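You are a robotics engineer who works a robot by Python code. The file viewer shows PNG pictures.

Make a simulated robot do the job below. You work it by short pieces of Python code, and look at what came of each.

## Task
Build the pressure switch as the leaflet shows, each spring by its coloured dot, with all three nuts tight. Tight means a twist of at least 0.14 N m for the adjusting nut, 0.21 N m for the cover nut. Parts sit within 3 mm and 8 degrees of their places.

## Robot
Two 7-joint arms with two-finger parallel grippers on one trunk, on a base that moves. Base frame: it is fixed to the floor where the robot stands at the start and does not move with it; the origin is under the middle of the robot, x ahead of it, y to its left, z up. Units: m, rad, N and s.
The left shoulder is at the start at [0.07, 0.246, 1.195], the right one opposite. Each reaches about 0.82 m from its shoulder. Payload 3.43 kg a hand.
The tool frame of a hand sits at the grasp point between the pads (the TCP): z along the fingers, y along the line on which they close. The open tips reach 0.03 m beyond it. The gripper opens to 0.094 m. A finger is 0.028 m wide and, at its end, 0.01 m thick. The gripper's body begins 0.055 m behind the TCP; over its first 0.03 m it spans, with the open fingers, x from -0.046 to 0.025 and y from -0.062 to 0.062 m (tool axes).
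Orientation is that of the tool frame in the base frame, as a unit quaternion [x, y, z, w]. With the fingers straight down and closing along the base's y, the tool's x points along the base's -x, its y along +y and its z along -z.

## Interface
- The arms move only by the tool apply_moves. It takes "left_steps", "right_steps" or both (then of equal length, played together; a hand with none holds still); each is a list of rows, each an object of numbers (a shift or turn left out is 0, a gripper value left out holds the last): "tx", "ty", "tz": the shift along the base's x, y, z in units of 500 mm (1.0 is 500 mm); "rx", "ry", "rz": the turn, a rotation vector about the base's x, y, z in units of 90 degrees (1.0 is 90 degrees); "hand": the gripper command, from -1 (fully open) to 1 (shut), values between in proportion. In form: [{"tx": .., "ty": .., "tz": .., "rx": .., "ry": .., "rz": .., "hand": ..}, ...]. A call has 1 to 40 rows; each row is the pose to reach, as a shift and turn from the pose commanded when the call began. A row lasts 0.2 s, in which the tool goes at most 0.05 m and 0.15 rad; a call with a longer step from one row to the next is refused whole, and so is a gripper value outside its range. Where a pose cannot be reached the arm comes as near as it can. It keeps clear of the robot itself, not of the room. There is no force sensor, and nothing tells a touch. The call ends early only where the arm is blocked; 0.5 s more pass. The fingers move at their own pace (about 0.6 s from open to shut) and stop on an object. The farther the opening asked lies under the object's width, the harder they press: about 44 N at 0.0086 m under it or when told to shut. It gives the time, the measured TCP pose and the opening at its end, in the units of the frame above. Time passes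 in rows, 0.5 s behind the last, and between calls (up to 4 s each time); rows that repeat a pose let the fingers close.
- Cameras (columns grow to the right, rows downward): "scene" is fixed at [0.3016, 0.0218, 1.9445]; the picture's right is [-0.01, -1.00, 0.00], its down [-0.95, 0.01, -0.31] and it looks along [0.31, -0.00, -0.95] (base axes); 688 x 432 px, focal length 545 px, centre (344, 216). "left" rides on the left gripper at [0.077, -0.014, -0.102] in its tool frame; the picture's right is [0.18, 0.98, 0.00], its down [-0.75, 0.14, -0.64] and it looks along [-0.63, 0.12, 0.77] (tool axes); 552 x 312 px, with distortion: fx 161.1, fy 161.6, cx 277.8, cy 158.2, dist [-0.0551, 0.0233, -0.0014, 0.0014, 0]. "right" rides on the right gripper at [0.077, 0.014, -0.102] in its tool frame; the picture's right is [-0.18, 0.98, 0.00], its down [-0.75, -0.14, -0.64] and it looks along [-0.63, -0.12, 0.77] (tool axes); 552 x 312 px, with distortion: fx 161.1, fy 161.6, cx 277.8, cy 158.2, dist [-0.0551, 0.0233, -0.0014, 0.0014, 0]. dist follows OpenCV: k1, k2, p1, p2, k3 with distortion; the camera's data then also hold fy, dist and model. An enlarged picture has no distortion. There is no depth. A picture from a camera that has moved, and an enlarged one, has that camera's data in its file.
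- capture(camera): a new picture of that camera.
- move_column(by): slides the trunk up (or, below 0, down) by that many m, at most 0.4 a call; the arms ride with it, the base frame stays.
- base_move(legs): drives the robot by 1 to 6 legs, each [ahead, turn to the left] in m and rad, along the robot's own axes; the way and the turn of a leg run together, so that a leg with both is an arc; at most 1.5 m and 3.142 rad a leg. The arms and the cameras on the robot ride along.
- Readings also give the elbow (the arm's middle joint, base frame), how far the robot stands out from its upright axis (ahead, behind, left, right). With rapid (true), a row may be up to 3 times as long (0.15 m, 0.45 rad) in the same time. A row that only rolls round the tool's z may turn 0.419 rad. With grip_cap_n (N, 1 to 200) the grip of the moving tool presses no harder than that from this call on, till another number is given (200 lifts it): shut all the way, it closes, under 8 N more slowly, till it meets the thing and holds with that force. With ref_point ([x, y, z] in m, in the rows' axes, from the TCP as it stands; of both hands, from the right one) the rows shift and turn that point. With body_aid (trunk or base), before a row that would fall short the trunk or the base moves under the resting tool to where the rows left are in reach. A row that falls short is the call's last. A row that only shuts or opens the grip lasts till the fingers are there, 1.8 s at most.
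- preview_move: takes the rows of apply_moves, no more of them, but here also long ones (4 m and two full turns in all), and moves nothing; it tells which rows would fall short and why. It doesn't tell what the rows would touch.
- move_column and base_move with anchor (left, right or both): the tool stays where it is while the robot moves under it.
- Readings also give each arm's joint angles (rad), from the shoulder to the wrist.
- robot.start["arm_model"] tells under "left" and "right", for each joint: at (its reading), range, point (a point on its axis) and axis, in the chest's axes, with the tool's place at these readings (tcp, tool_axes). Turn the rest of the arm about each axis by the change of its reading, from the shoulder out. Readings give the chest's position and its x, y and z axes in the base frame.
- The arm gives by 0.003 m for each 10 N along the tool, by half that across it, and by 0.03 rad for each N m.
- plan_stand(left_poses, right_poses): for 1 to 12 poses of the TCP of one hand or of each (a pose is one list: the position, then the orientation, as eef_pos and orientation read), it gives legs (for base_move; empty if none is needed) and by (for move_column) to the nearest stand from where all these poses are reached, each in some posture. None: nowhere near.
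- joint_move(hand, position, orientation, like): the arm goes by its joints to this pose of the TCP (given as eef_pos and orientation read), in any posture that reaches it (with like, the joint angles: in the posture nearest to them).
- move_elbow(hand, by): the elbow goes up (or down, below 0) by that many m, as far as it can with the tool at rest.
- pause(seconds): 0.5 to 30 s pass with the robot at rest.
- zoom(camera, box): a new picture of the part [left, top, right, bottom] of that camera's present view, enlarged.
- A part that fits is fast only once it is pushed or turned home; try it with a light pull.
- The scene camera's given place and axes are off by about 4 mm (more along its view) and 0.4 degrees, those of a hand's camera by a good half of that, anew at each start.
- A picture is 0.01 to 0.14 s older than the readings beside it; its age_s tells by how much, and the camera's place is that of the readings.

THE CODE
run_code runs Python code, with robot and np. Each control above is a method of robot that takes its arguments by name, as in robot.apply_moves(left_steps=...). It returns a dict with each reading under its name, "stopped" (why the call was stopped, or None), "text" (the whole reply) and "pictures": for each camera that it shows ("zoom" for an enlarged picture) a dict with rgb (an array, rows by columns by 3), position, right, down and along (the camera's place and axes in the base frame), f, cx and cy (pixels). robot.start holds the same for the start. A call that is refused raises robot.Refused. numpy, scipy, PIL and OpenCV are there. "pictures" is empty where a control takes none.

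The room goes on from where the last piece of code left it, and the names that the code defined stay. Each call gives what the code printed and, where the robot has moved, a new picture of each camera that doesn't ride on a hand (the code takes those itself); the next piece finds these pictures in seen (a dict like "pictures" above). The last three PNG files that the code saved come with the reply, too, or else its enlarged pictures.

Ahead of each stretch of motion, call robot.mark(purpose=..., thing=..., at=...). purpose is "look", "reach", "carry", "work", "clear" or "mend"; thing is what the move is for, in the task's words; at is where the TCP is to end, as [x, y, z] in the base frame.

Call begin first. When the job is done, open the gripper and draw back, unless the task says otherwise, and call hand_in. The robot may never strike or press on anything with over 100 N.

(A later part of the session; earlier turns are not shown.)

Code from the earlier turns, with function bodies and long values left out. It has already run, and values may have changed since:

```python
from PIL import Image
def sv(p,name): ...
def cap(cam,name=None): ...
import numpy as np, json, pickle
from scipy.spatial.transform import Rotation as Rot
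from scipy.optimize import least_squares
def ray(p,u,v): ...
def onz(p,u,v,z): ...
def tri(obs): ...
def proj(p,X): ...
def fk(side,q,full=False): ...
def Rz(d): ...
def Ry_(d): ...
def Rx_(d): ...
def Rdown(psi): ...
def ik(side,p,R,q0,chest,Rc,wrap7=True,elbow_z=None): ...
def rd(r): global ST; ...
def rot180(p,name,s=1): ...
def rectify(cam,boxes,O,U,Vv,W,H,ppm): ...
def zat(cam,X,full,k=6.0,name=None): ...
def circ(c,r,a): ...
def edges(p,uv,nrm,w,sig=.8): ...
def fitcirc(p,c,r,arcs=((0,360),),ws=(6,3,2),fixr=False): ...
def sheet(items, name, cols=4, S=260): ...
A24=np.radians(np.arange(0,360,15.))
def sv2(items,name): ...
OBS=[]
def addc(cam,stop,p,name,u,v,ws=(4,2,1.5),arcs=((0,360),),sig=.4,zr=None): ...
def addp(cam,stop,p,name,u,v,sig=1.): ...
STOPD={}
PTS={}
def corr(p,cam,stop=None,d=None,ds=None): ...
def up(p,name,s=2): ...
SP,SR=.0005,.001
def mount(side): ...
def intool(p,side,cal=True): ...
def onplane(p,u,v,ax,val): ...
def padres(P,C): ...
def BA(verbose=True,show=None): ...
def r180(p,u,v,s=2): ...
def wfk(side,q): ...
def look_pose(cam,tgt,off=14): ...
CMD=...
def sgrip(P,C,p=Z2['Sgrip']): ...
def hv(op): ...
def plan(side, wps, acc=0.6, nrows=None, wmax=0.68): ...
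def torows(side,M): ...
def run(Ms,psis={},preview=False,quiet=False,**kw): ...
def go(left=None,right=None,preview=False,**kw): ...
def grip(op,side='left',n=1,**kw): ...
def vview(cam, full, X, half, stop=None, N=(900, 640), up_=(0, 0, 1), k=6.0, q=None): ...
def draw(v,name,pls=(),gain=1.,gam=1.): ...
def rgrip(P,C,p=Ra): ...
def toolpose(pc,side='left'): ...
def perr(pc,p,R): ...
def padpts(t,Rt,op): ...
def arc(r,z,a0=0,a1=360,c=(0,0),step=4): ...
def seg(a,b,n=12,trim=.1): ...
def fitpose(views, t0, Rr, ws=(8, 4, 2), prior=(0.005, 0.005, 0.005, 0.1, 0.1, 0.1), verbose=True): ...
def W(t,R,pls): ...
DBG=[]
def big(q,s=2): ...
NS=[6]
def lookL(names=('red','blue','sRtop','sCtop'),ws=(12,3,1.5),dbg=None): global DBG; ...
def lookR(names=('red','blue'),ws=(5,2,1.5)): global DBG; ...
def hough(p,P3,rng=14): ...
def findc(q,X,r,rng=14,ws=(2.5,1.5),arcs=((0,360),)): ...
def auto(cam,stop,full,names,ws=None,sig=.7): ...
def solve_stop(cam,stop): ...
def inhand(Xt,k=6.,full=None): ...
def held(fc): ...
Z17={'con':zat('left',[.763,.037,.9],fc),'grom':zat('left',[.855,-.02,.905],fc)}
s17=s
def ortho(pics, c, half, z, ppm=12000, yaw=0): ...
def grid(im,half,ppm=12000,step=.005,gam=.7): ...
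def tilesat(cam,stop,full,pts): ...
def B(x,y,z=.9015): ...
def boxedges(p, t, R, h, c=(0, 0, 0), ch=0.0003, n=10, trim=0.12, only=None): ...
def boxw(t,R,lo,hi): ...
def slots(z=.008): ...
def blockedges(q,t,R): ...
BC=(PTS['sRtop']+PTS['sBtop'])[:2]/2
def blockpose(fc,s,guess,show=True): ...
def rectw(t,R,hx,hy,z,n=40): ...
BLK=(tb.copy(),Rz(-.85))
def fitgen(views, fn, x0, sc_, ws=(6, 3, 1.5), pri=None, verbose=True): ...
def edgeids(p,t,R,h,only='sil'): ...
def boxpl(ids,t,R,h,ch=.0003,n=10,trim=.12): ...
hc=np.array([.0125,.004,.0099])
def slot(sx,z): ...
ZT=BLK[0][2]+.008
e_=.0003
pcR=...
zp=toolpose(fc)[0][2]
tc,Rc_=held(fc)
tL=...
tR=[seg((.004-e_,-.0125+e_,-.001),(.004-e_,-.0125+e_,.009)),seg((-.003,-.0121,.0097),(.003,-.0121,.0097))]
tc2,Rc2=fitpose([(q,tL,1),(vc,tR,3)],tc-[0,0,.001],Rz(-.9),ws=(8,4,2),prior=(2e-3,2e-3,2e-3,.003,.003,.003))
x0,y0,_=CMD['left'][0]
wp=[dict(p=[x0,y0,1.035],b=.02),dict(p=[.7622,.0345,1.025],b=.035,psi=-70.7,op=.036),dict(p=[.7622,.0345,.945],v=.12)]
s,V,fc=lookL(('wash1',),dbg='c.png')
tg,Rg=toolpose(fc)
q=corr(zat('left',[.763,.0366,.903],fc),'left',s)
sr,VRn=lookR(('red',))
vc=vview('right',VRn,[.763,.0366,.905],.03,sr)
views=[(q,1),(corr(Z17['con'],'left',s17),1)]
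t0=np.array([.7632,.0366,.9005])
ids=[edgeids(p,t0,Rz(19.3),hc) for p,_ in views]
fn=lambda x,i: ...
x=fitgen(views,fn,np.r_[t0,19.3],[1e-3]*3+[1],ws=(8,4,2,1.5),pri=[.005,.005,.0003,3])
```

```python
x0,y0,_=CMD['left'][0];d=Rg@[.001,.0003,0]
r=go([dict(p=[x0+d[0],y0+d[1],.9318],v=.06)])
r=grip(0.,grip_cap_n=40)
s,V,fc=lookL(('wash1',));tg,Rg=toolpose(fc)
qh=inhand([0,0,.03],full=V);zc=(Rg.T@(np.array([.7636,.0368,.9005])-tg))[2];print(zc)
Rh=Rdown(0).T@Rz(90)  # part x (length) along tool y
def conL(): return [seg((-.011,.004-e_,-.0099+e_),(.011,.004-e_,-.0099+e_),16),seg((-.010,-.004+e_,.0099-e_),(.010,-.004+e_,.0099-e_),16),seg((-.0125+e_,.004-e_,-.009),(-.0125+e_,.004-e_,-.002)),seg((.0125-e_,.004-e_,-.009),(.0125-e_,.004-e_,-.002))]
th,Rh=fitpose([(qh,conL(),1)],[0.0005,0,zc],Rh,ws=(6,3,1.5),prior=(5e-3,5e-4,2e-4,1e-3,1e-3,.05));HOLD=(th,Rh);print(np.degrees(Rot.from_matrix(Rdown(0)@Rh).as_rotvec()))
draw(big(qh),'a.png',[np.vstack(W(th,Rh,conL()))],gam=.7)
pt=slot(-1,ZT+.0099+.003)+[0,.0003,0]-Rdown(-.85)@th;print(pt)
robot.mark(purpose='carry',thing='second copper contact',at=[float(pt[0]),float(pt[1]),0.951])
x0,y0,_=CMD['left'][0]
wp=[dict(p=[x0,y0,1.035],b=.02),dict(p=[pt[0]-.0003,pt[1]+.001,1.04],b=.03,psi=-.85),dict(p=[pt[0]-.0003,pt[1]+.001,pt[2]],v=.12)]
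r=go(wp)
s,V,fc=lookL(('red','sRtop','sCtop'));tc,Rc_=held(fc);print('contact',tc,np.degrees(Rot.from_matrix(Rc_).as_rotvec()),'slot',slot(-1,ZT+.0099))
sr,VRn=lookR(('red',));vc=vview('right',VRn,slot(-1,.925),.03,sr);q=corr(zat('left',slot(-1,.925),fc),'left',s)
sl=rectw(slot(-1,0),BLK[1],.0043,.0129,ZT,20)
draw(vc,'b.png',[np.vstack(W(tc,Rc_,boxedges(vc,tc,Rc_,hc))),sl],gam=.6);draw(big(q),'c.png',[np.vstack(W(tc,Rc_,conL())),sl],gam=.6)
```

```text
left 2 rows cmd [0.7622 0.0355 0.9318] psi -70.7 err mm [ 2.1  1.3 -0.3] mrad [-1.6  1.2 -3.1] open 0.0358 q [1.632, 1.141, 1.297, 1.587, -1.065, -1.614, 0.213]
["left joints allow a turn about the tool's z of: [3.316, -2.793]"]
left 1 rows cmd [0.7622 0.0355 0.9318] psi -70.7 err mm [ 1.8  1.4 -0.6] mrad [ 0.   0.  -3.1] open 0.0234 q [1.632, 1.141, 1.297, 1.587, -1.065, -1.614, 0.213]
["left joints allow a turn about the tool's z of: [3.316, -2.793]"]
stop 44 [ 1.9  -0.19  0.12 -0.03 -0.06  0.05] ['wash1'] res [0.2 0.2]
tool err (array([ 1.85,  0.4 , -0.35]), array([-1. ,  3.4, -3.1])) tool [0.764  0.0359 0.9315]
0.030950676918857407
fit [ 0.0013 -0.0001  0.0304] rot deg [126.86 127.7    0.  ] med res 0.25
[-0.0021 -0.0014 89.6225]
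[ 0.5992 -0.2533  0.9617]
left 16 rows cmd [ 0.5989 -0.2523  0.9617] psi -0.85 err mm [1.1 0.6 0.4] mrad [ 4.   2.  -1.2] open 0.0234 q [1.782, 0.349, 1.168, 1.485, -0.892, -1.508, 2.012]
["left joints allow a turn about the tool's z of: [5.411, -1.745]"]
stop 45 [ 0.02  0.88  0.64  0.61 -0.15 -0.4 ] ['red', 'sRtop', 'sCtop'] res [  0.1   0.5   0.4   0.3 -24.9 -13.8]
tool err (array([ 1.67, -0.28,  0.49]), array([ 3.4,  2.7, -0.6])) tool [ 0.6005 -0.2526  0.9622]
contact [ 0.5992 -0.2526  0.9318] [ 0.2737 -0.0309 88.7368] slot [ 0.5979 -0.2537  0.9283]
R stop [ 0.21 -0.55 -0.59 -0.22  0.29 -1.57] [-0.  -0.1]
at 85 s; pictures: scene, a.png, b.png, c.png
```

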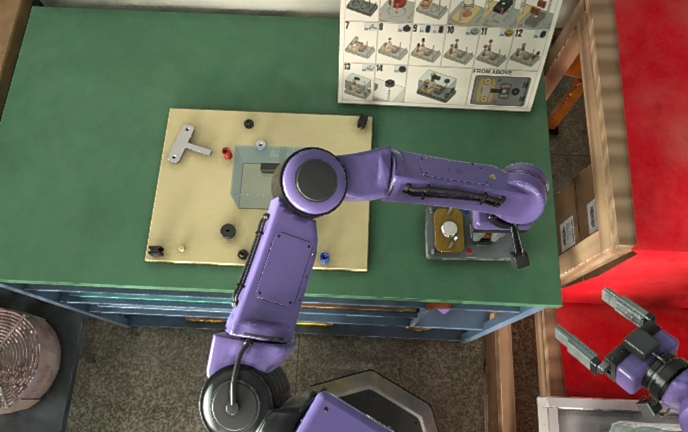

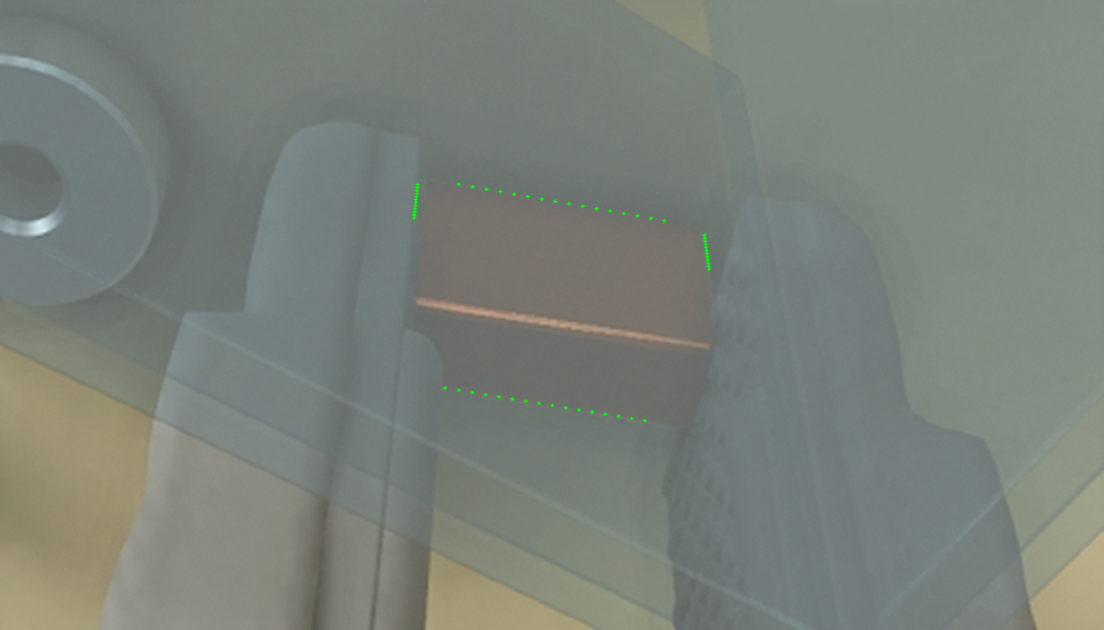

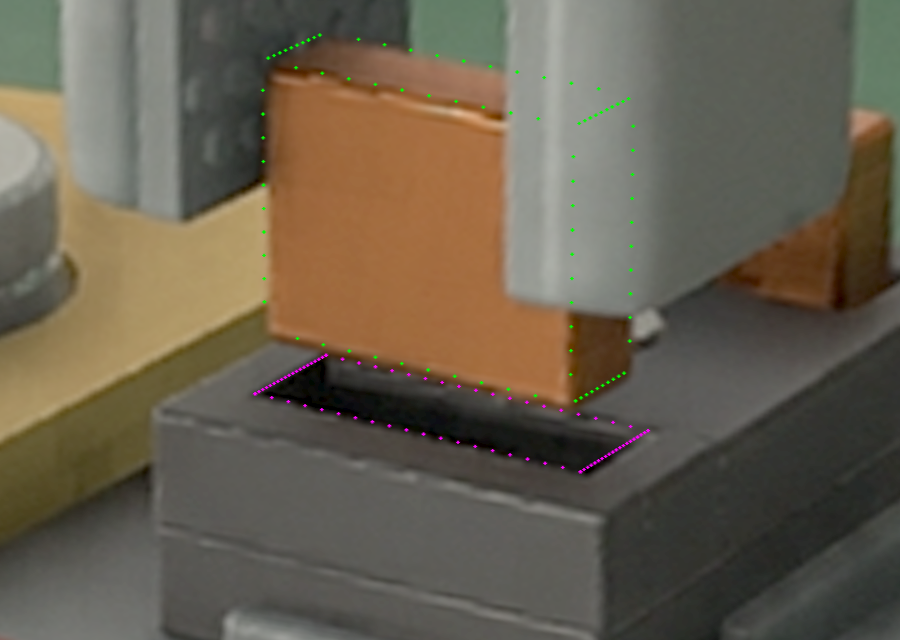

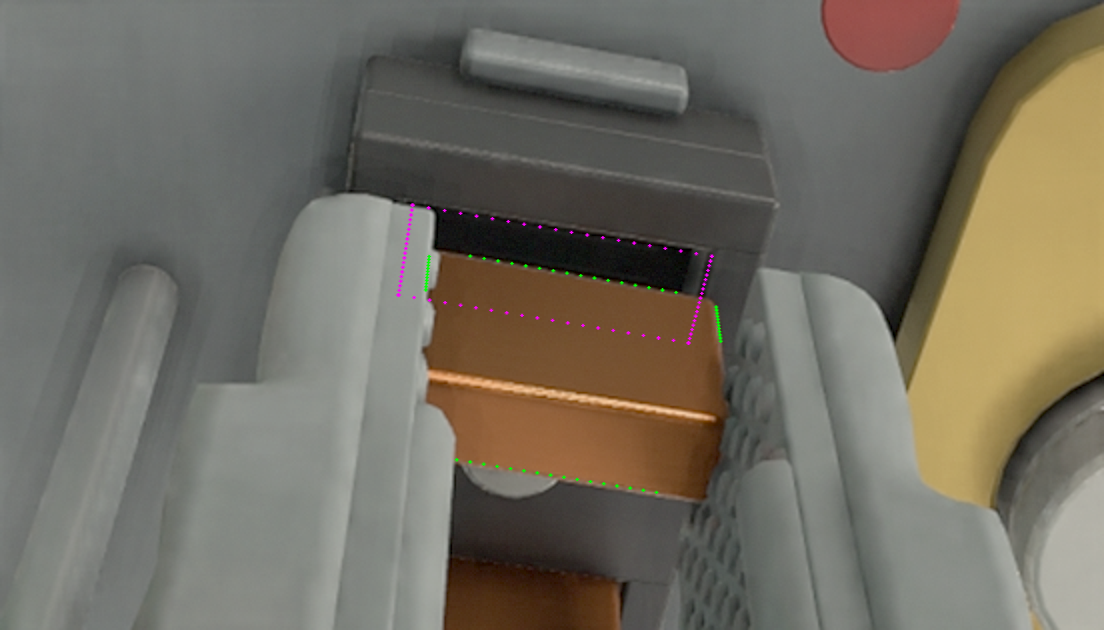

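```python
def solve_stop(cam,stop):
    for it in range(3):
        ob=[o for o in OBS if o['cam']==cam and o['stop']==stop and o['name'] in PTS]
        def f(x): return np.concatenate([(proj(corr(o['p'],cam,ds=x),PTS[o['name']])[0]-o['uv'])/o['sig'] for o in ob]+[x/np.r_[[SP]*3,[SR]*3]])
        s=least_squares(f,np.zeros(6),x_scale=1e-3);s=least_squares(f,s.x,x_scale=1e-3,loss='cauchy',f_scale=2.5);STOPD[(cam,stop)]=s.x
        rr=np.linalg.norm(s.fun[:-6].reshape(-1,2),axis=1)
        if len(rr) and rr.max()>5: bad=ob[int(np.argmax(rr))];print('drop',bad['name'],rr.max().round(1));OBS[:]=[o for o in OBS if o is not bad]
        else: break
    print('stop',stop,np.round(s.x*1e3,2),[o['name'] for o in ob],'res',np.round(s.fun[:-6],1))
solve_stop('left',s)
x0,y0,z0=CMD['left'][0]
r=go([dict(p=[x0-.0011,y0-.0008,z0-.0026],psi=-.55,v=.02)])
s,V,fc=lookL(('red','sRtop','sCtop','sBtop'));tc,Rc_=held(fc);print('to go',(slot(-1,ZT+.0099)-tc)*1e3,np.degrees(Rot.from_matrix(Rc_).as_rotvec()))
q=corr(zat('left',slot(-1,.925),fc),'left',s);draw(big(q),'c.png',[np.vstack(W(tc,Rc_,conL())),sl],gam=.6)
sr,VRn=lookR(('red',));vc=vview('right',VRn,slot(-1,.925),.03,sr);draw(vc,'b.png',[np.vstack(W(tc,Rc_,boxedges(vc,tc,Rc_,hc))),sl],gam=.6)
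```

```text
drop sCtop 28.5
stop 45 [ 0.1   0.95  0.62  0.1  -0.01 -0.05] ['red', 'sRtop'] res [0.  0.1 0.2 0.1]
left 1 rows cmd [ 0.5978 -0.2531  0.9591] psi -0.55 err mm [0.4 0.3 1.5] mrad [ 4.   2.  -6.4] open 0.0234 q [1.782, 0.346, 1.166, 1.484, -0.894, -1.504, 2.014]
["left joints allow a turn about the tool's z of: [5.411, -1.745]"]
rejected sCtop 1.95 0.58
drop sBtop 6.8
stop 46 [-0.69 -0.17  0.08 -0.19  0.01  0.15] ['red', 'sRtop'] res [-0.4 -0.2  0.3  0. ]
tool err (array([ 2.04, -0.31,  1.92]), array([ 2.8,  2.9, -3.8])) tool [ 0.5998 -0.2534  0.961 ]
to go [-0.5478 -0.2738 -2.3254] [ 0.2548  0.008  88.8529]
R stop [ 0.2  -0.52 -0.57 -0.18  0.28 -1.54] [ 0.  -0.1]
at 86 s; pictures: scene, c.png, b.png
```

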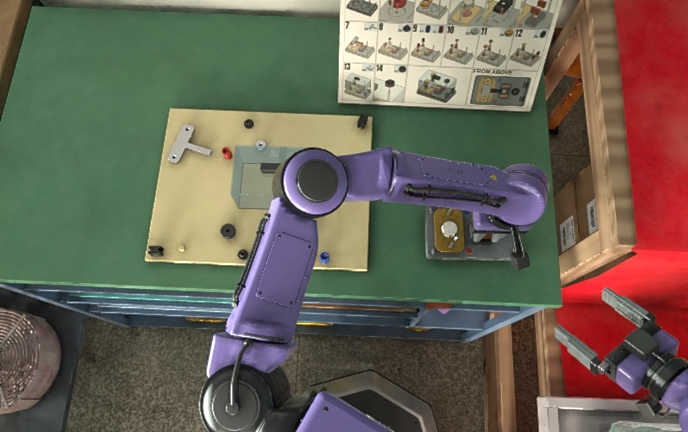

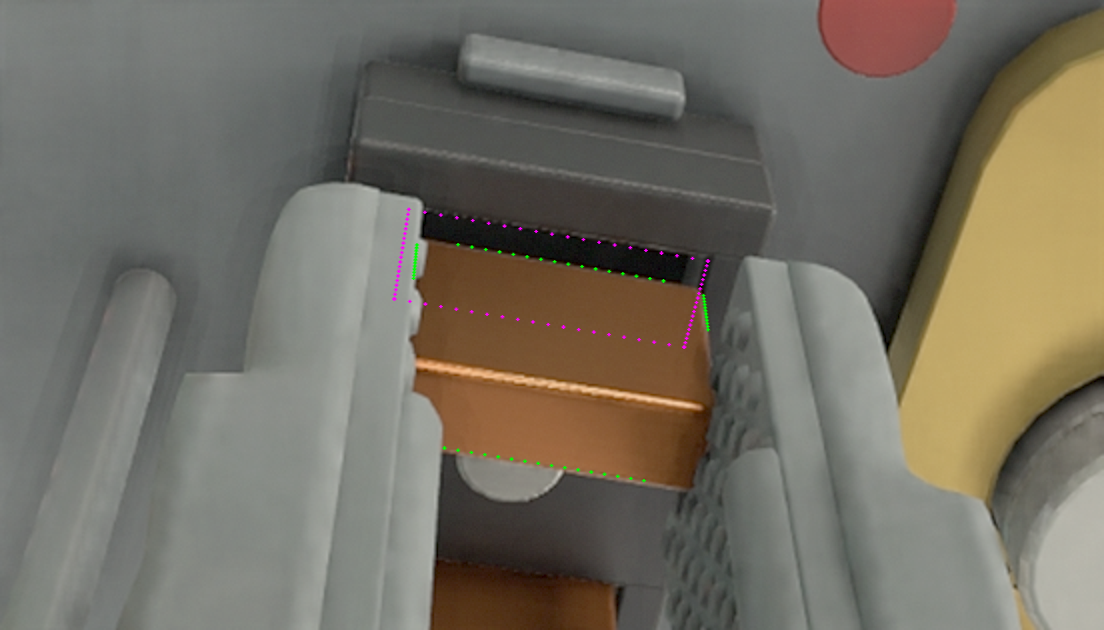

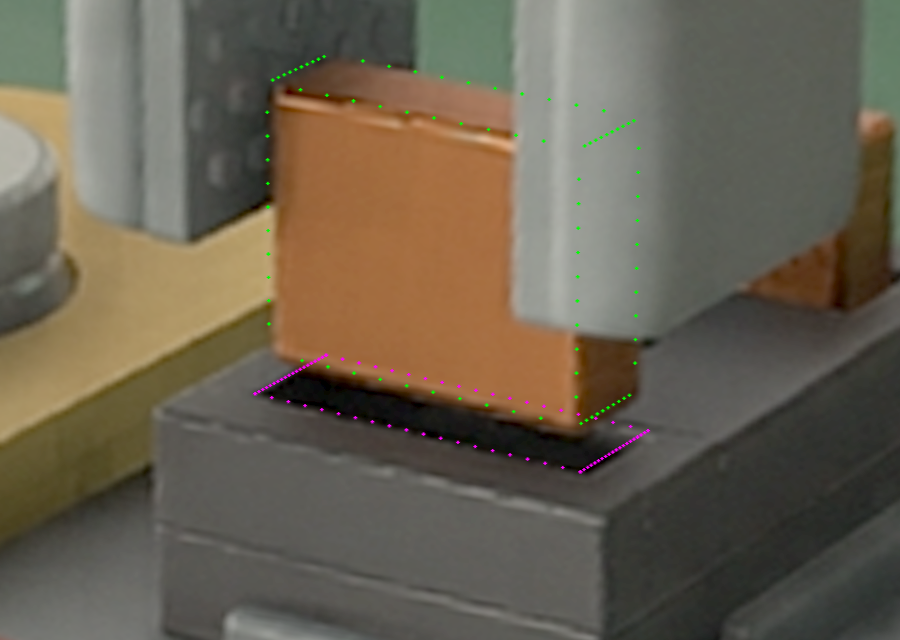

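```python
x0,y0,z0=CMD['left'][0]
M=np.array([[x0-.0007,y0-.0002,z,0,0,0,0] for z in(z0-.001,z0-.0035,z0-.007)]);r=run({'left':M})
s,V,fc=lookL(('red','sRtop'));tc,Rc_=held(fc);print('to go',(slot(-1,ZT+.0099)-tc)*1e3)
sr,VRn=lookR(('red',));vc=vview('right',VRn,slot(-1,.925),.03,sr);draw(vc,'b.png',[np.vstack(W(tc,Rc_,boxedges(vc,tc,Rc_,hc))),sl],gam=.6)
```

```text
left 3 rows cmd [ 0.5971 -0.2533  0.9521] psi -0.55 err mm [ 1.6 -0.1  0.4] mrad [ 4.   2.  -6.4] open 0.0234 q [1.772, 0.339, 1.155, 1.482, -0.908, -1.487, 2.009]
["left joints allow a turn about the tool's z of: [5.411, -1.745]"]
stop 47 [-0.83 -0.05 -1.21 -0.14 -0.13  0.16] ['red', 'sRtop'] res [ 0.   0.1 -0.  -0.3]
tool err (array([ 1.46, -0.42,  1.13]), array([ 2.2,  2.6, -7.3])) tool [ 0.5985 -0.2537  0.9532]
to go [0.7164 0.0535 5.4619]
R stop [ 0.21 -0.54 -0.57 -0.2   0.28 -1.57] [-0.  -0.1]
at 87 s; pictures: scene, b.png
```

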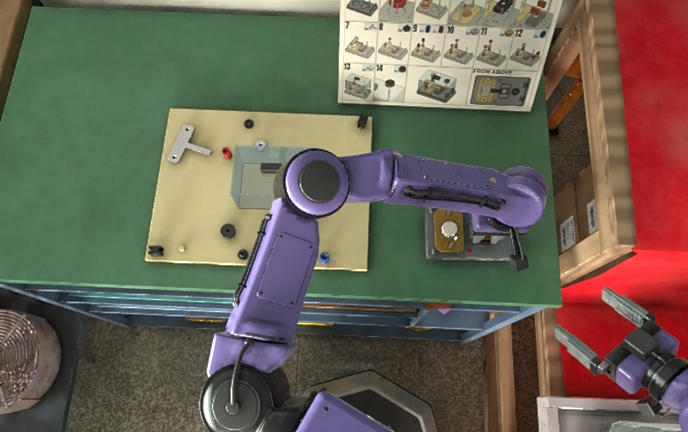

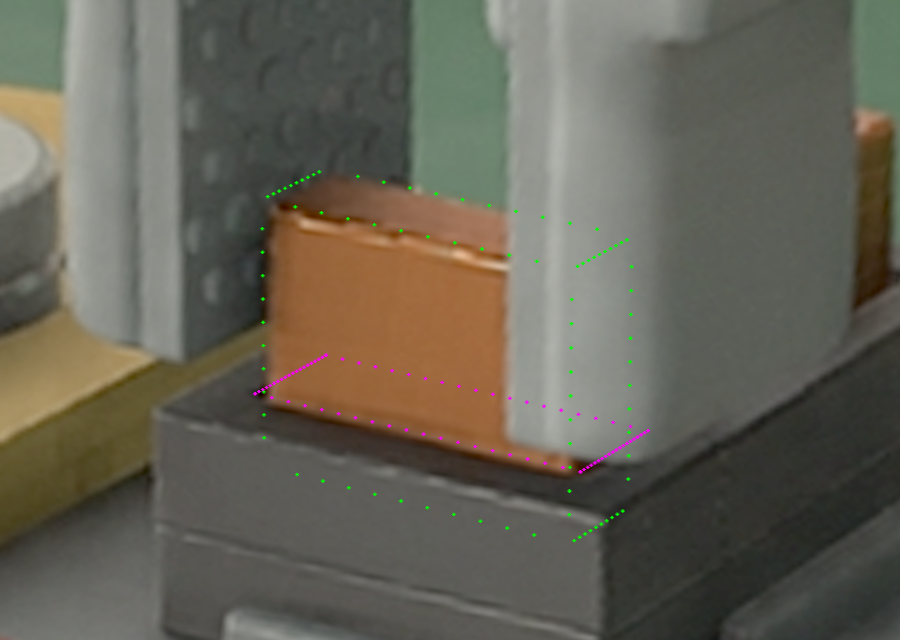

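```python
robot.mark(purpose='clear',thing='second copper contact',at=[0.597,-0.253,1.03])
r=grip(.031)
s,V,fc=lookL(('red','sRtop'))
sr,VRn=lookR(('red',));vc=vview('right',VRn,slot(-1,.925),.03,sr);q=corr(zat('left',slot(-1,.925),fc),'left',s)
tL=[seg((-.010,-.004+e_,.0099-e_),(.010,-.004+e_,.0099-e_),16),seg((.0122-e_,.004-e_,0),(.0122-e_,.004-e_,.009)),seg((.0122-e_,-.003,.0096),(.0122-e_,.003,.0096))]
tR=[seg((-.002,-.004+e_,.0099-e_),(.011,-.004+e_,.0099-e_),16),seg((.0122-e_,.004-e_,0),(.0122-e_,.004-e_,.009)),seg((.0122-e_,-.003,.0096),(.0122-e_,.003,.0096))]
tc2,Rc2=fitpose([(q,tL,1),(vc,tR,3)],slot(-1,ZT+.0099-.0072),Rz(89.1),ws=(7,4,2),prior=(1e-3,1e-3,2e-3,.001,.001,.001));print('depth',(slot(-1,ZT+.0099)-tc2)*1e3)
draw(vc,'a.png',[np.vstack(W(tc2,Rc2,tR))],gam=.6);draw(big(q),'b.png',[np.vstack(W(tc2,Rc2,tL))],gam=.6)
```

```text
left 1 rows cmd [ 0.5971 -0.2533  0.9521] psi -0.55 err mm [ 1.6 -0.4  0.3] mrad [4.  2.  1.6] open 0.0306 q [1.772, 0.337, 1.154, 1.48, -0.908, -1.485, 2.018]
["left joints allow a turn about the tool's z of: [5.411, -1.745]"]
stop 48 [ 0.51 -0.26  0.62 -0.06 -0.02 -0.02] ['red', 'sRtop'] res [-0.4  0.   0.1  0.2]
tool err (array([ 1.5 , -0.66,  0.82]), array([3.4, 2.2, 3.6])) tool [ 0.5986 -0.254   0.9529]
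R stop [ 0.21 -0.54 -0.56 -0.19  0.27 -1.56] [-0.  -0.1]
fit [ 0.598  -0.2533  0.9204] rot deg [-0.   -0.   89.09] med res 0.34
depth [-0.0872 -0.3802  7.8772]
at 87 s; pictures: scene, a.png, b.png
```

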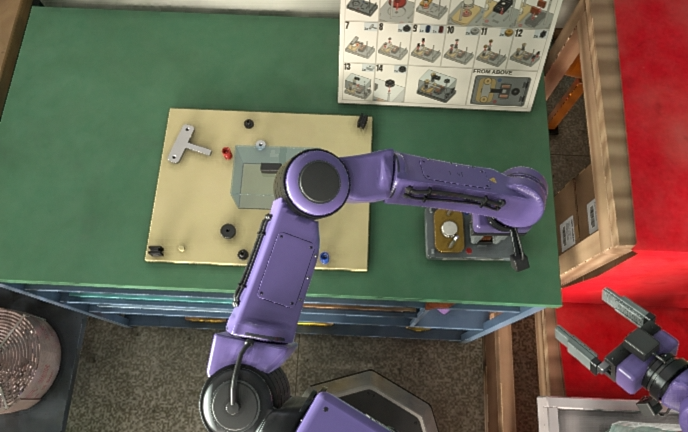

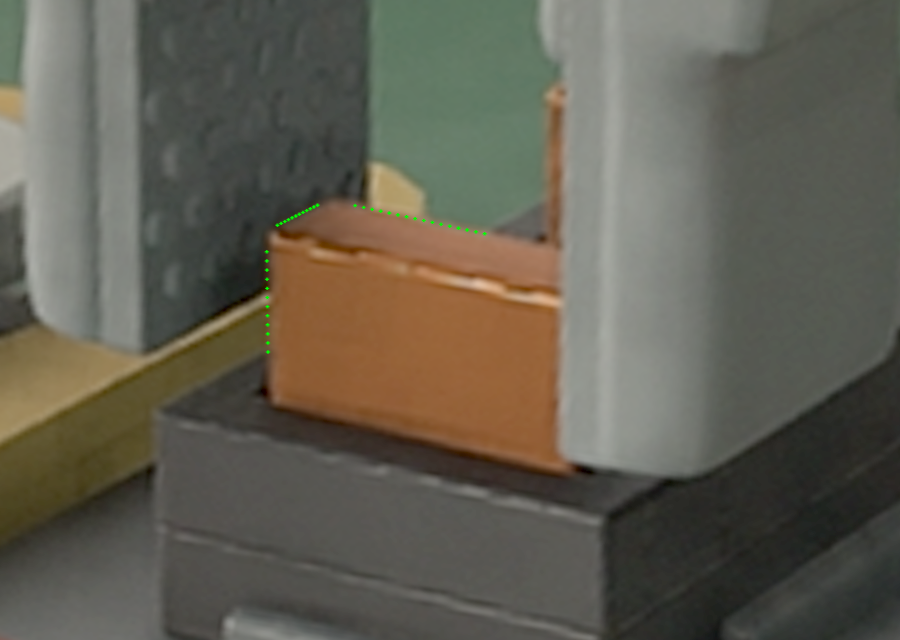

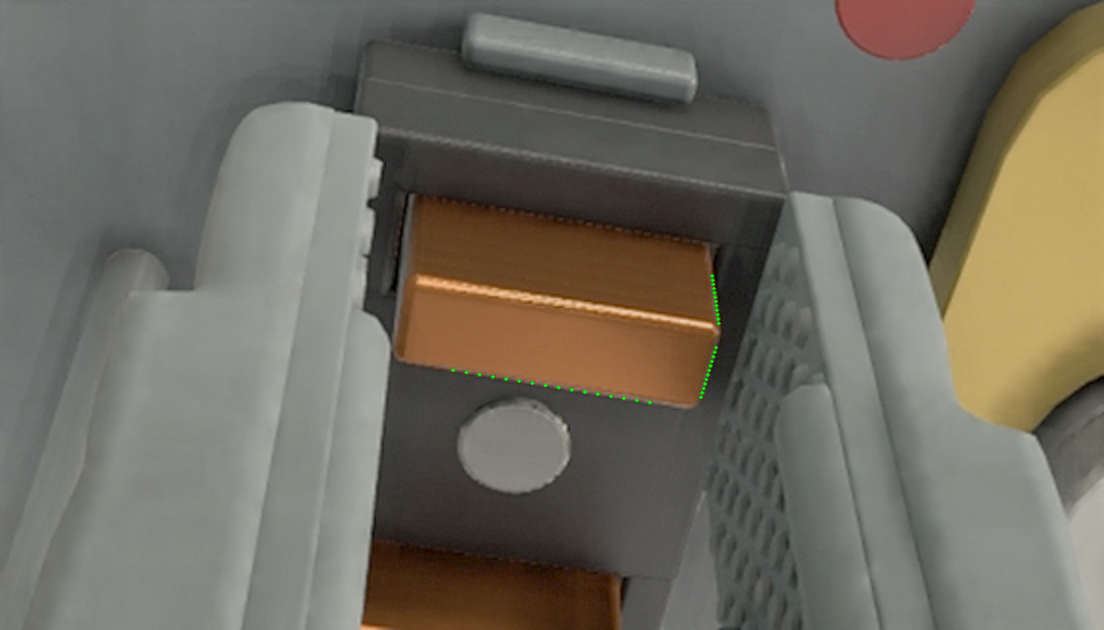

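```python
lc=(PTS['lev_h1']+PTS['lev_h2'])/2;dl=PTS['lev_h1']-PTS['lev_h2'];ly=np.degrees(np.arctan2(dl[1],dl[0]));print(lc,ly,np.linalg.norm(dl))
pg=lc+Rz(ly)@[0,-.0305,0]
robot.mark(purpose='reach',thing='lever (T plate)',at=[float(pg[0]),float(pg[1]),0.922])
x0,y0,_=CMD['left'][0]
wp=[dict(p=[x0,y0,1.045],b=.015),dict(p=[pg[0]-.0013,pg[1]-.0005,1.045],b=.05,psi=ly-90,op=.026),dict(p=[pg[0]-.0013,pg[1]-.0005,.938],v=.14)]
r=go(wp);print(ST['left_elbow'])
s,V,fc=lookL(('lev_h1','lev_h2','wash2','seat2'),dbg='c.png');tg,Rg=toolpose(fc);sv(V,'l.png')
q=corr(zat('left',lc+Rz(ly)@[0,-.015,0],fc,k=3),'left',s)
Image.fromarray(grid(ortho([q],lc+Rz(ly)@[0,-.02,0],.05,lc[2],ppm=10000,yaw=ly),.05,10000)).save('a.png');print('lever centre in tool',Rg.T@(lc-tg))
```

```text
[0.8109 0.3621 0.8989] -18.628097701335925 0.0680038353882869
left 21 rows cmd [0.7998 0.3327 0.938 ] psi -108.62809770133592 err mm [ 2.1  2.7 -0.4] mrad [ 2.1  4.  -0.3] open 0.0264 q [1.815, 1.555, 1.117, 1.262, -1.011, -1.646, -1.173]
["left joints allow a turn about the tool's z of: [1.745, -4.014]"]
[0.4758, 0.3801, 1.1913]
rejected wash2 4.32 0.46
drop seat2 5.9
stop 49 [ 0.51  0.6   0.1   0.12 -0.    0.26] ['lev_h1', 'lev_h2'] res [ 0.4 -0.5 -0.3  0.3]
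tool err (array([1.84, 0.69, 0.2 ]), array([2.9, 1.2, 1.5])) tool [0.8017 0.3334 0.9382]
lever centre in tool [ 0.0301 -0.0003  0.0394]
at 92 s; pictures: scene, c.png, l.png, a.png
```

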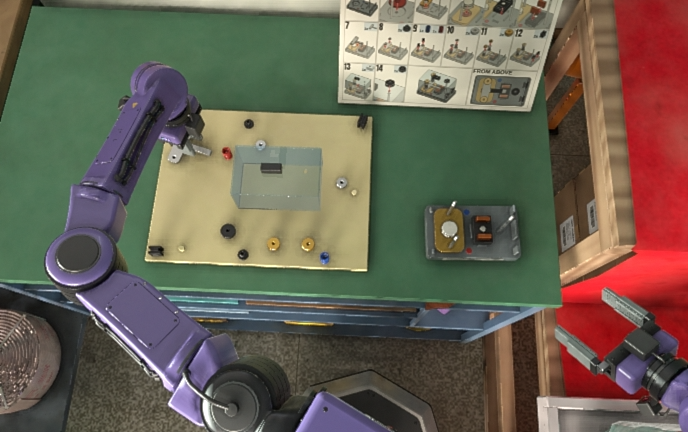

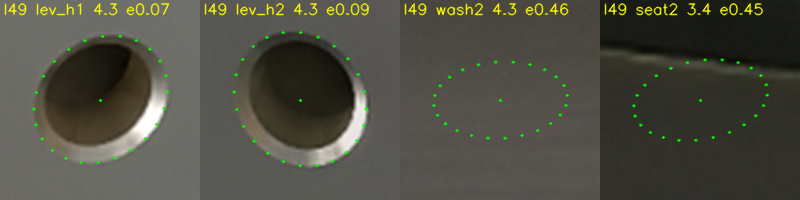

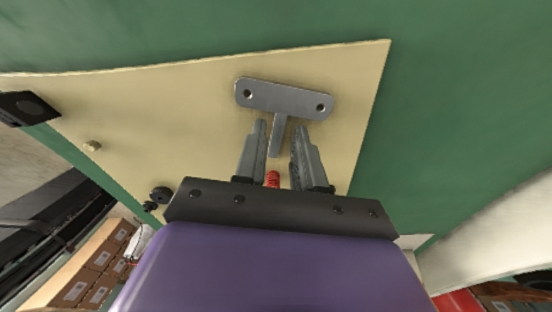

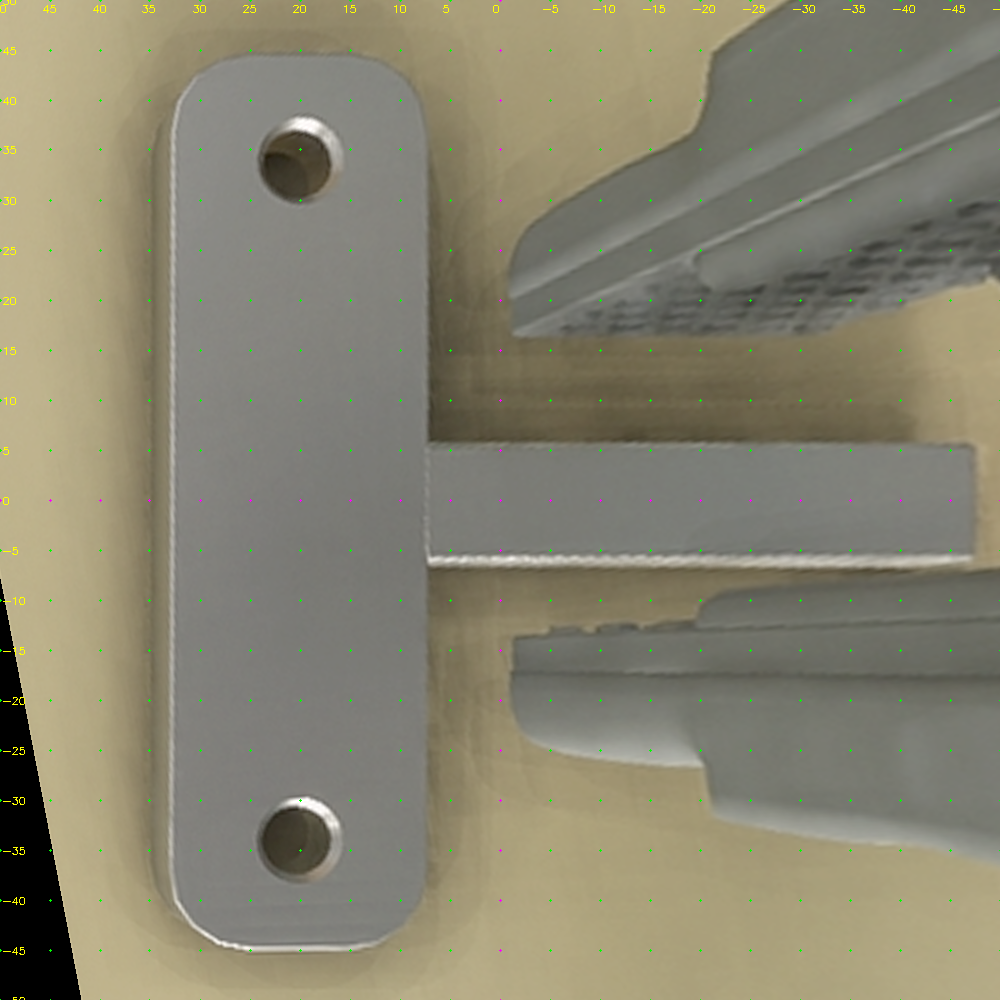

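```python
x0,y0,_=CMD['left'][0]
r=go([dict(p=[x0,y0,.9213],op=.022,v=.06)])
r=grip(0.,grip_cap_n=44)
s,V,fc=lookL(('lev_h1','lev_h2'));tg,Rg=toolpose(fc)
zt=(Rg.T@(lc-tg))[2]
def leverinhand(V,zt,xg=.0301):
    H=[]
    for sy in(-1,1):
        X=np.array([xg,sy*.034,zt]);H.append(findc(inhand(X,full=V),X,.00425)[0])
    H=np.array(H);d=H[1]-H[0];print('holes in tool',H,'spacing',np.linalg.norm(d),'yaw',np.degrees(np.arctan2(d[0],d[1])));return H
H=leverinhand(V,zt)
pt=np.r_[BC,PTS['sRtop'][2]+.008+.003]-Rdown(-90.6)@H.mean(0);print(pt)
robot.mark(purpose='carry',thing='lever (T plate)',at=[float(pt[0]),float(pt[1]),0.951])
wp=[dict(p=[x0,y0,1.05],b=.05),dict(p=[pt[0]-.0008,pt[1]+.001,1.05],b=.03,psi=-90.7),dict(p=[pt[0]-.0008,pt[1]+.001,pt[2]],v=.1)]
r=go(wp)
s,V,fc=lookL(('red','blue'),dbg='c.png');tg,Rg=toolpose(fc);H=leverinhand(V,zt);sv(V,'l.png')
sr,VRn=lookR(('red',));v=vview('right',VRn,[.616,-.2,.98],.055,sr)
Hw=tg+H@Rg.T;print(Hw,[(PTS[n]-h+[0,0,.008])*1e3 for n,h in zip(('sRtop','sBtop'),Hw)])
draw(v,'a.png',[circ(h,.00425,A24) for h in Hw]+[circ(PTS[n],.0019,A24) for n in('sRtop','sBtop')],gam=.7)
```

```text
left 2 rows cmd [0.7998 0.3327 0.9213] psi -108.62809770133592 err mm [ 2.6  1.2 -0.2] mrad [ 2.1  4.  -0.3] open 0.0223 q [1.791, 1.541, 1.087, 1.246, -1.012, -1.581, -1.204]
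["left joints allow a turn about the tool's z of: [1.745, -4.189]"]
left 1 rows cmd [0.7998 0.3327 0.9213] psi -108.62809770133592 err mm [ 2.6  1.1 -0.4] mrad [ 0.5  2.8 -0.3] open 0.0107 q [1.791, 1.539, 1.087, 1.246, -1.012, -1.58, -1.204]
["left joints allow a turn about the tool's z of: [1.745, -4.189]"]
stop 50 [-0.99 -0.07  0.14  0.01  0.06  0.06] ['lev_h1', 'lev_h2'] res [-0.   0.1 -0.2  0. ]
tool err (array([1.52, 0.86, 0.88]), array([2.3, 1.1, 2.2])) tool [0.8013 0.3336 0.9222]
holes in tool [[ 0.0302 -0.034   0.0233]
 [ 0.03    0.034   0.0233]] spacing 0.06801266743060339 yaw -0.16380966698962632
[ 0.6163 -0.22    1.0119]
left 19 rows cmd [ 0.6155 -0.219   1.0119] psi -90.7 err mm [-2.3  0.   0.1] mrad [-2.8  0.   0.9] open 0.0107 q [1.798, 0.511, 1.302, 1.595, -0.86, -1.689, 0.503]
["left joints allow a turn about the tool's z of: [4.014, -3.491]"]
rejected red 5.77 0.58
rejected blue 5.95 0.49
stop 51 [0. 0. 0. 0. 0. 0.] [] res []
tool err (array([-0.41,  1.11,  0.83]), array([-2.4, -1.4,  0.6])) tool [ 0.6151 -0.2179  1.0127]
holes in tool [[ 0.0301 -0.0341  0.0233]
 [ 0.03    0.0339  0.0233]] spacing 0.06804044800420962 yaw -0.07234937132742351
R stop [ 0.22 -0.52 -0.54 -0.16  0.25 -1.56] [ 0.  -0.1]
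[[ 0.5814 -0.1875  0.9892]
 [ 0.6495 -0.1884  0.9893]] [array([ 1.1611, -2.1072, -3.712 ]), array([ 1.2219, -1.9305, -3.7839])]
at 98 s; pictures: scene, c.png, l.png, a.png
```

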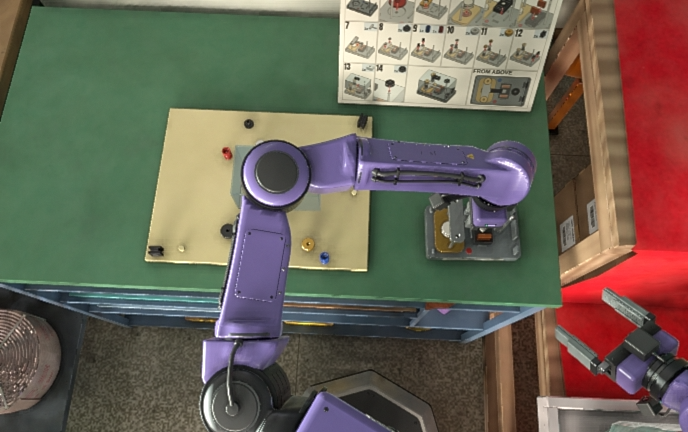

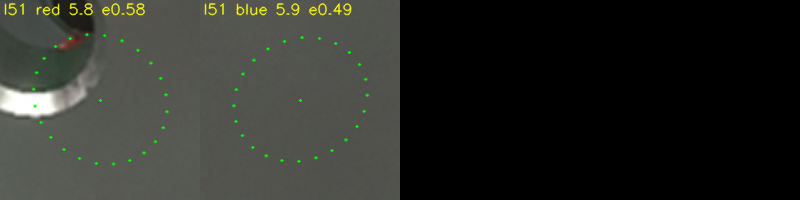

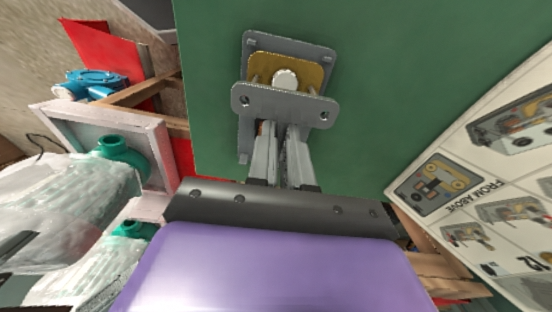

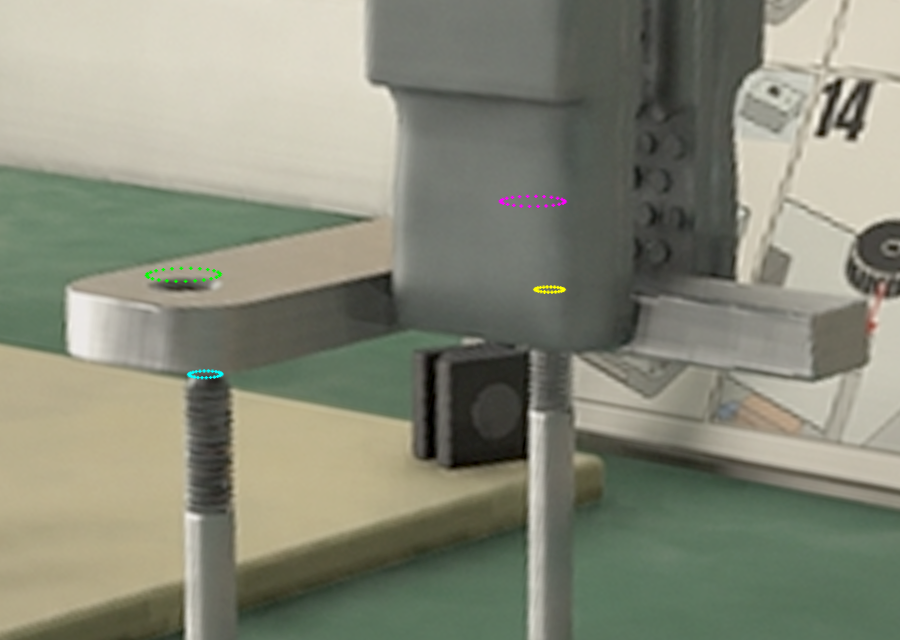

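```python
STUD={'R':PTS['sRtop'].copy(),'B':PTS['sBtop'].copy(),'C':PTS['sCtop'].copy()};RST=.0029
def shaft(o,k,z0,z1,n=14,r=None):
    c=STUD[k];d=np.r_[c[:2]-o[:2],0];nn=np.cross([0,0,1],d/np.linalg.norm(d));r=r or RST
    return [seg(np.r_[c[:2],z0]+sg*r*nn,np.r_[c[:2],z1]+sg*r*nn,n,0) for sg in(-1,1)]
def locate(cam,stop,full,groups,ws=(6,3,1.5),x0=None,name=None,useobs=True):
    # groups: list of lists of world polylines; one enlarged picture per group
    x=STOPD.get((cam,stop),np.zeros(6)).copy();x0=np.zeros(6) if x0 is None else x0;fc=corr(full,cam,ds=x)
    pics=[zat(cam,np.vstack(g).mean(0),fc) for g in groups];ob=[o for o in OBS if o['cam']==cam and o['stop']==stop and o['name'] in PTS] if useobs else []
    for w in ws:
        E=[]
        for p,g in zip(pics,groups):
            q=corr(p,cam,ds=x);P=np.vstack(g);uv=proj(q,P);tn=np.vstack([np.gradient(proj(q,L),axis=0) for L in g]);tn/=np.linalg.norm(tn,axis=1)[:,None];n=np.c_[tn[:,1],-tn[:,0]]
            h,w_=p['rgb'].shape[:2];ok=(uv[:,0]>3)&(uv[:,0]<w_-4)&(uv[:,1]>3)&(uv[:,1]<h-4)
            if ok.sum(): e,gg=edges(p,uv[ok],n[ok],w);E.append((p,P[ok],e,n[ok]))
        f=lambda x:np.concatenate([np.sum((proj(corr(p,cam,ds=x),P)-e)*n,1)/1.5 for p,P,e,n in E]+[(proj(corr(o['p'],cam,ds=x),PTS[o['name']])[0]-o['uv'])/o['sig'] for o in ob]+[(x-x0)/np.r_[[SP]*3,[SR]*3]])
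        so=least_squares(f,x,loss='soft_l1',f_scale=1.,x_scale=1e-3);x=so.x
    STOPD[(cam,stop)]=x;print('locate',cam,np.round(x*1e3,2),'med px %.2f'%(1.5*np.median(abs(so.fun[:-6]))))
    if name:
        its=[]
        for p,g in zip(pics,groups):
            uv=proj(corr(p,cam,stop),np.vstack(g));its.append((p,uv.mean(0),max(30,.62*np.ptp(uv,axis=0).max()),[uv],cam))
        sheet(its,name,cols=3,S=360)
    return corr(full,cam,stop)
PIS=np.array([.6164,-.1892,.9199])
o=fc['position']
gL=[shaft(o,'R',.915,.945)+[arc(.0042,.9092,20,160,c=STUD['R'],step=10)],shaft(o,'B',.915,.945)+[arc(.0042,.9092,20,160,c=STUD['B'],step=10)],[arc(.0135,PIS[2],-10,190,c=PIS)]]
fc=locate('left',s,V,gL,name='b.png');tg,Rg=toolpose(fc);Hw=tg+H@Rg.T;print('tool',tg,[(PTS[n]-h+[0,0,.008])*1e3 for n,h in zip(('sRtop','sBtop'),Hw)])
oR=corr(VRn,'right',sr)['position']
locate('right',sr,VRn,[shaft(oR,'R',.93,.958),shaft(oR,'B',.935,.958),shaft(oR,'C',.94,.975)],x0=STOPD[('right',3)],name='c.png')
v=vview('right',VRn,[.59,-.19,.98],.025,sr);draw(v,'a.png',[circ(h,.00425,A24) for h in Hw]+[circ(PTS[n],.0019,A24) for n in('sRtop','sBtop')],gam=.7)
```

```text
locate left [-0.73 -0.4  -1.04 -0.3  -0.04  1.56] med px 0.77
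tool [ 0.6144 -0.2183  1.0117] [array([ 1.9407, -1.6423, -2.6644]), array([ 2.0002, -1.5716, -2.7393])]
locate right [ 0.09 -0.99 -0.37 -0.17  0.2  -0.16] med px 0.37
at 98 s; pictures: b.png, c.png, a.png
```

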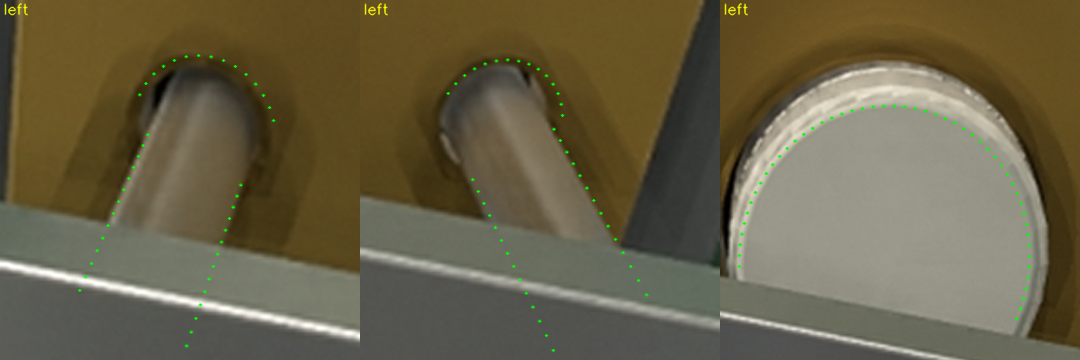

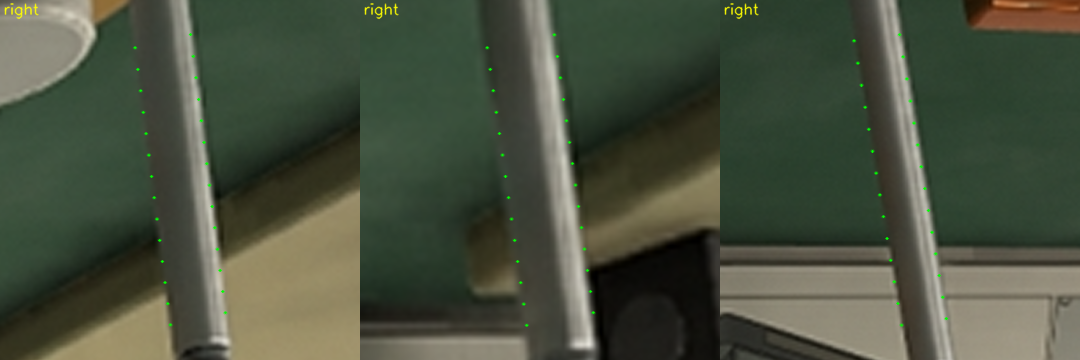

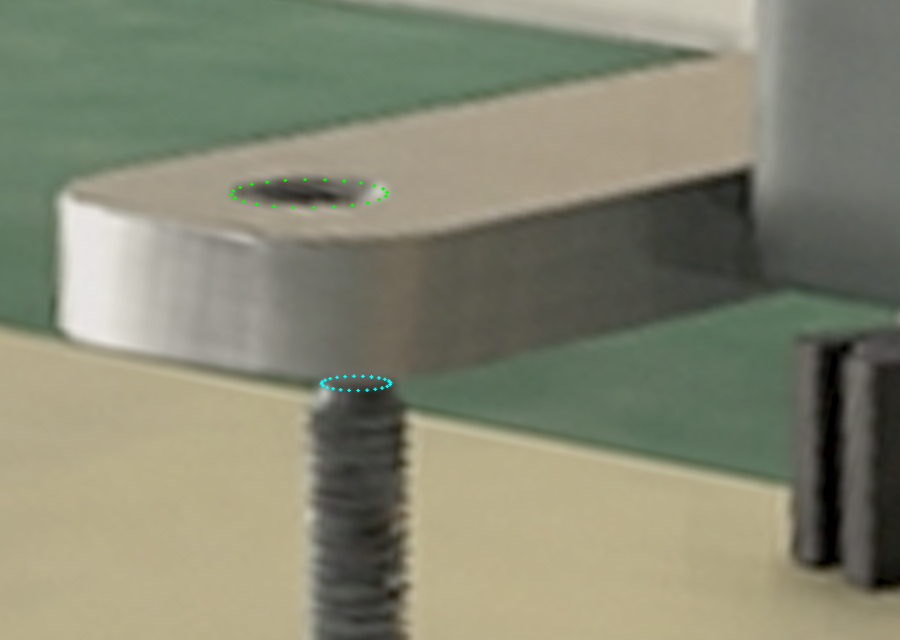

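```python
def lookLg(groups_fn,names=(),name=None):
    NS[0]+=1;s=NS[0];V=cap('left')
    if names: auto('left',s,V,names);DBG.clear();solve_stop('left',s)
    fc=corr(V,'left',s);fc=locate('left',s,V,groups_fn(fc['position']),ws=(8,4,2,1.5),name=name)
    print('tool',toolpose(fc)[0],'err',perr(fc,*CMD['left']));return s,V,fc
gLev=lambda o:[shaft(o,'R',.913,.93,8)+[arc(.0042,.9092,20,160,c=STUD['R'],step=10)],shaft(o,'B',.913,.93,8)+[arc(.0042,.9092,20,160,c=STUD['B'],step=10)],[arc(.0135,PIS[2],-10,190,c=PIS)]]
x0,y0,z0=CMD['left'][0]
r=go([dict(p=[x0+.0014,y0-.0014,z0-.0016],v=.02)])
s,V,fc=lookLg(gLev);tg,Rg=toolpose(fc);Hw=tg+H@Rg.T;print([(PTS[n]-h+[0,0,.008])*1e3 for n,h in zip(('sRtop','sBtop'),Hw)])
sr,VRn=lookR(('red',));locate('right',sr,VRn,[shaft(oR,'R',.93,.958),shaft(oR,'C',.94,.975)],x0=STOPD[('right',3)])
v=vview('right',VRn,[.59,-.19,.98],.025,sr);draw(v,'a.png',[circ(h,.00425,A24) for h in Hw]+[circ(PTS[n],.0019,A24) for n in('sRtop','sBtop')],gam=.7)
```

```text
left 1 rows cmd [ 0.6169 -0.2204  1.0103] psi -90.7 err mm [-1.4  1.7 -0.4] mrad [-2.8  0.   0.9] open 0.0107 q [1.794, 0.506, 1.3, 1.585, -0.864, -1.686, 0.497]
["left joints allow a turn about the tool's z of: [4.014, -3.491]"]
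locate left [ 0.24 -0.66 -0.73  0.01 -0.28  0.72] med px 0.71
tool [ 0.6158 -0.2195  1.0097] err (array([-1.13,  0.94, -0.6 ]), array([-2.6,  0. ,  2.7]))
[array([ 0.5829, -0.461 , -0.7222]), array([ 0.642 , -0.4277, -0.6993])]
R stop [ 0.2  -0.47 -0.5  -0.11  0.24 -1.51] [ 0.  -0.1]
locate right [-0.01 -0.68 -0.38 -0.09  0.26 -1.49] med px 0.24
at 98 s; pictures: scene, a.png
```

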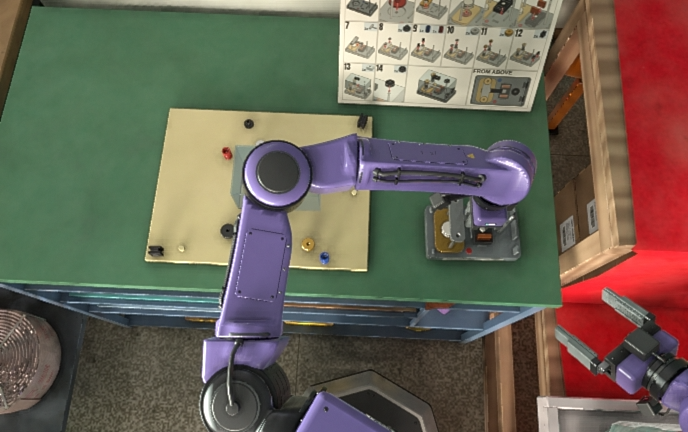

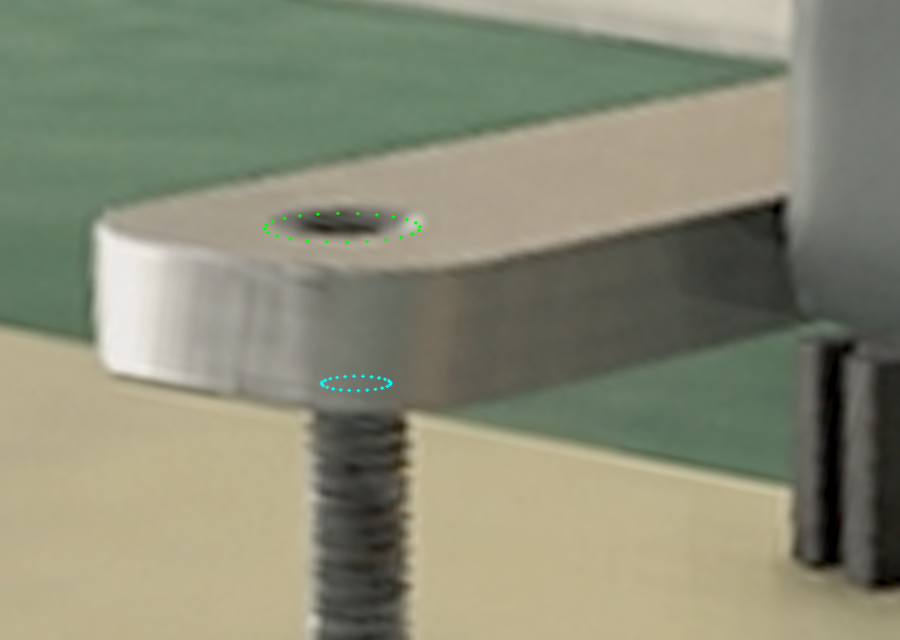

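```python
x0,y0,z0=CMD['left'][0]
M=np.array([[x0+.0005,y0-.0004,z,0,0,0,0] for z in(z0-.001,z0-.006,z0-.012)]);r=run({'left':M})
s,V,fc=lookL(('sRtop','sBtop'));tg,Rg=toolpose(fc);H2=leverinhand(V,zt);Hw=tg+H@Rg.T;print([(PTS[n]-h+[0,0,.008])*1e3 for n,h in zip(('sRtop','sBtop'),Hw)])
up(zat('left',[.616,-.195,.975],fc,k=3.5),'a.png')
```

```text
left 3 rows cmd [ 0.6174 -0.2208  0.9983] psi -90.7 err mm [-1.5  0.9 -0.5] mrad [0.  5.7 0.9] open 0.0107 q [1.756, 0.499, 1.309, 1.571, -0.894, -1.679, 0.492]
["left joints allow a turn about the tool's z of: [4.014, -3.491]"]
stop 53 [ 0.39 -0.44 -0.14 -0.05  0.13  0.34] ['sRtop', 'sBtop'] res [ 0.2  0.7 -0.1 -0.6]
tool err (array([-0.43,  0.42, -0.15]), array([1. , 4.5, 0.6])) tool [ 0.617  -0.2204  0.9981]
holes in tool [[ 0.0301 -0.0341  0.0233]
 [ 0.03    0.0339  0.0233]] spacing 0.06801513429089398 yaw -0.041336171526802724
[array([-0.5838,  0.3028, 10.5648]), array([-0.5224,  0.4815, 10.8947])]
at 99 s; pictures: scene, a.png
```

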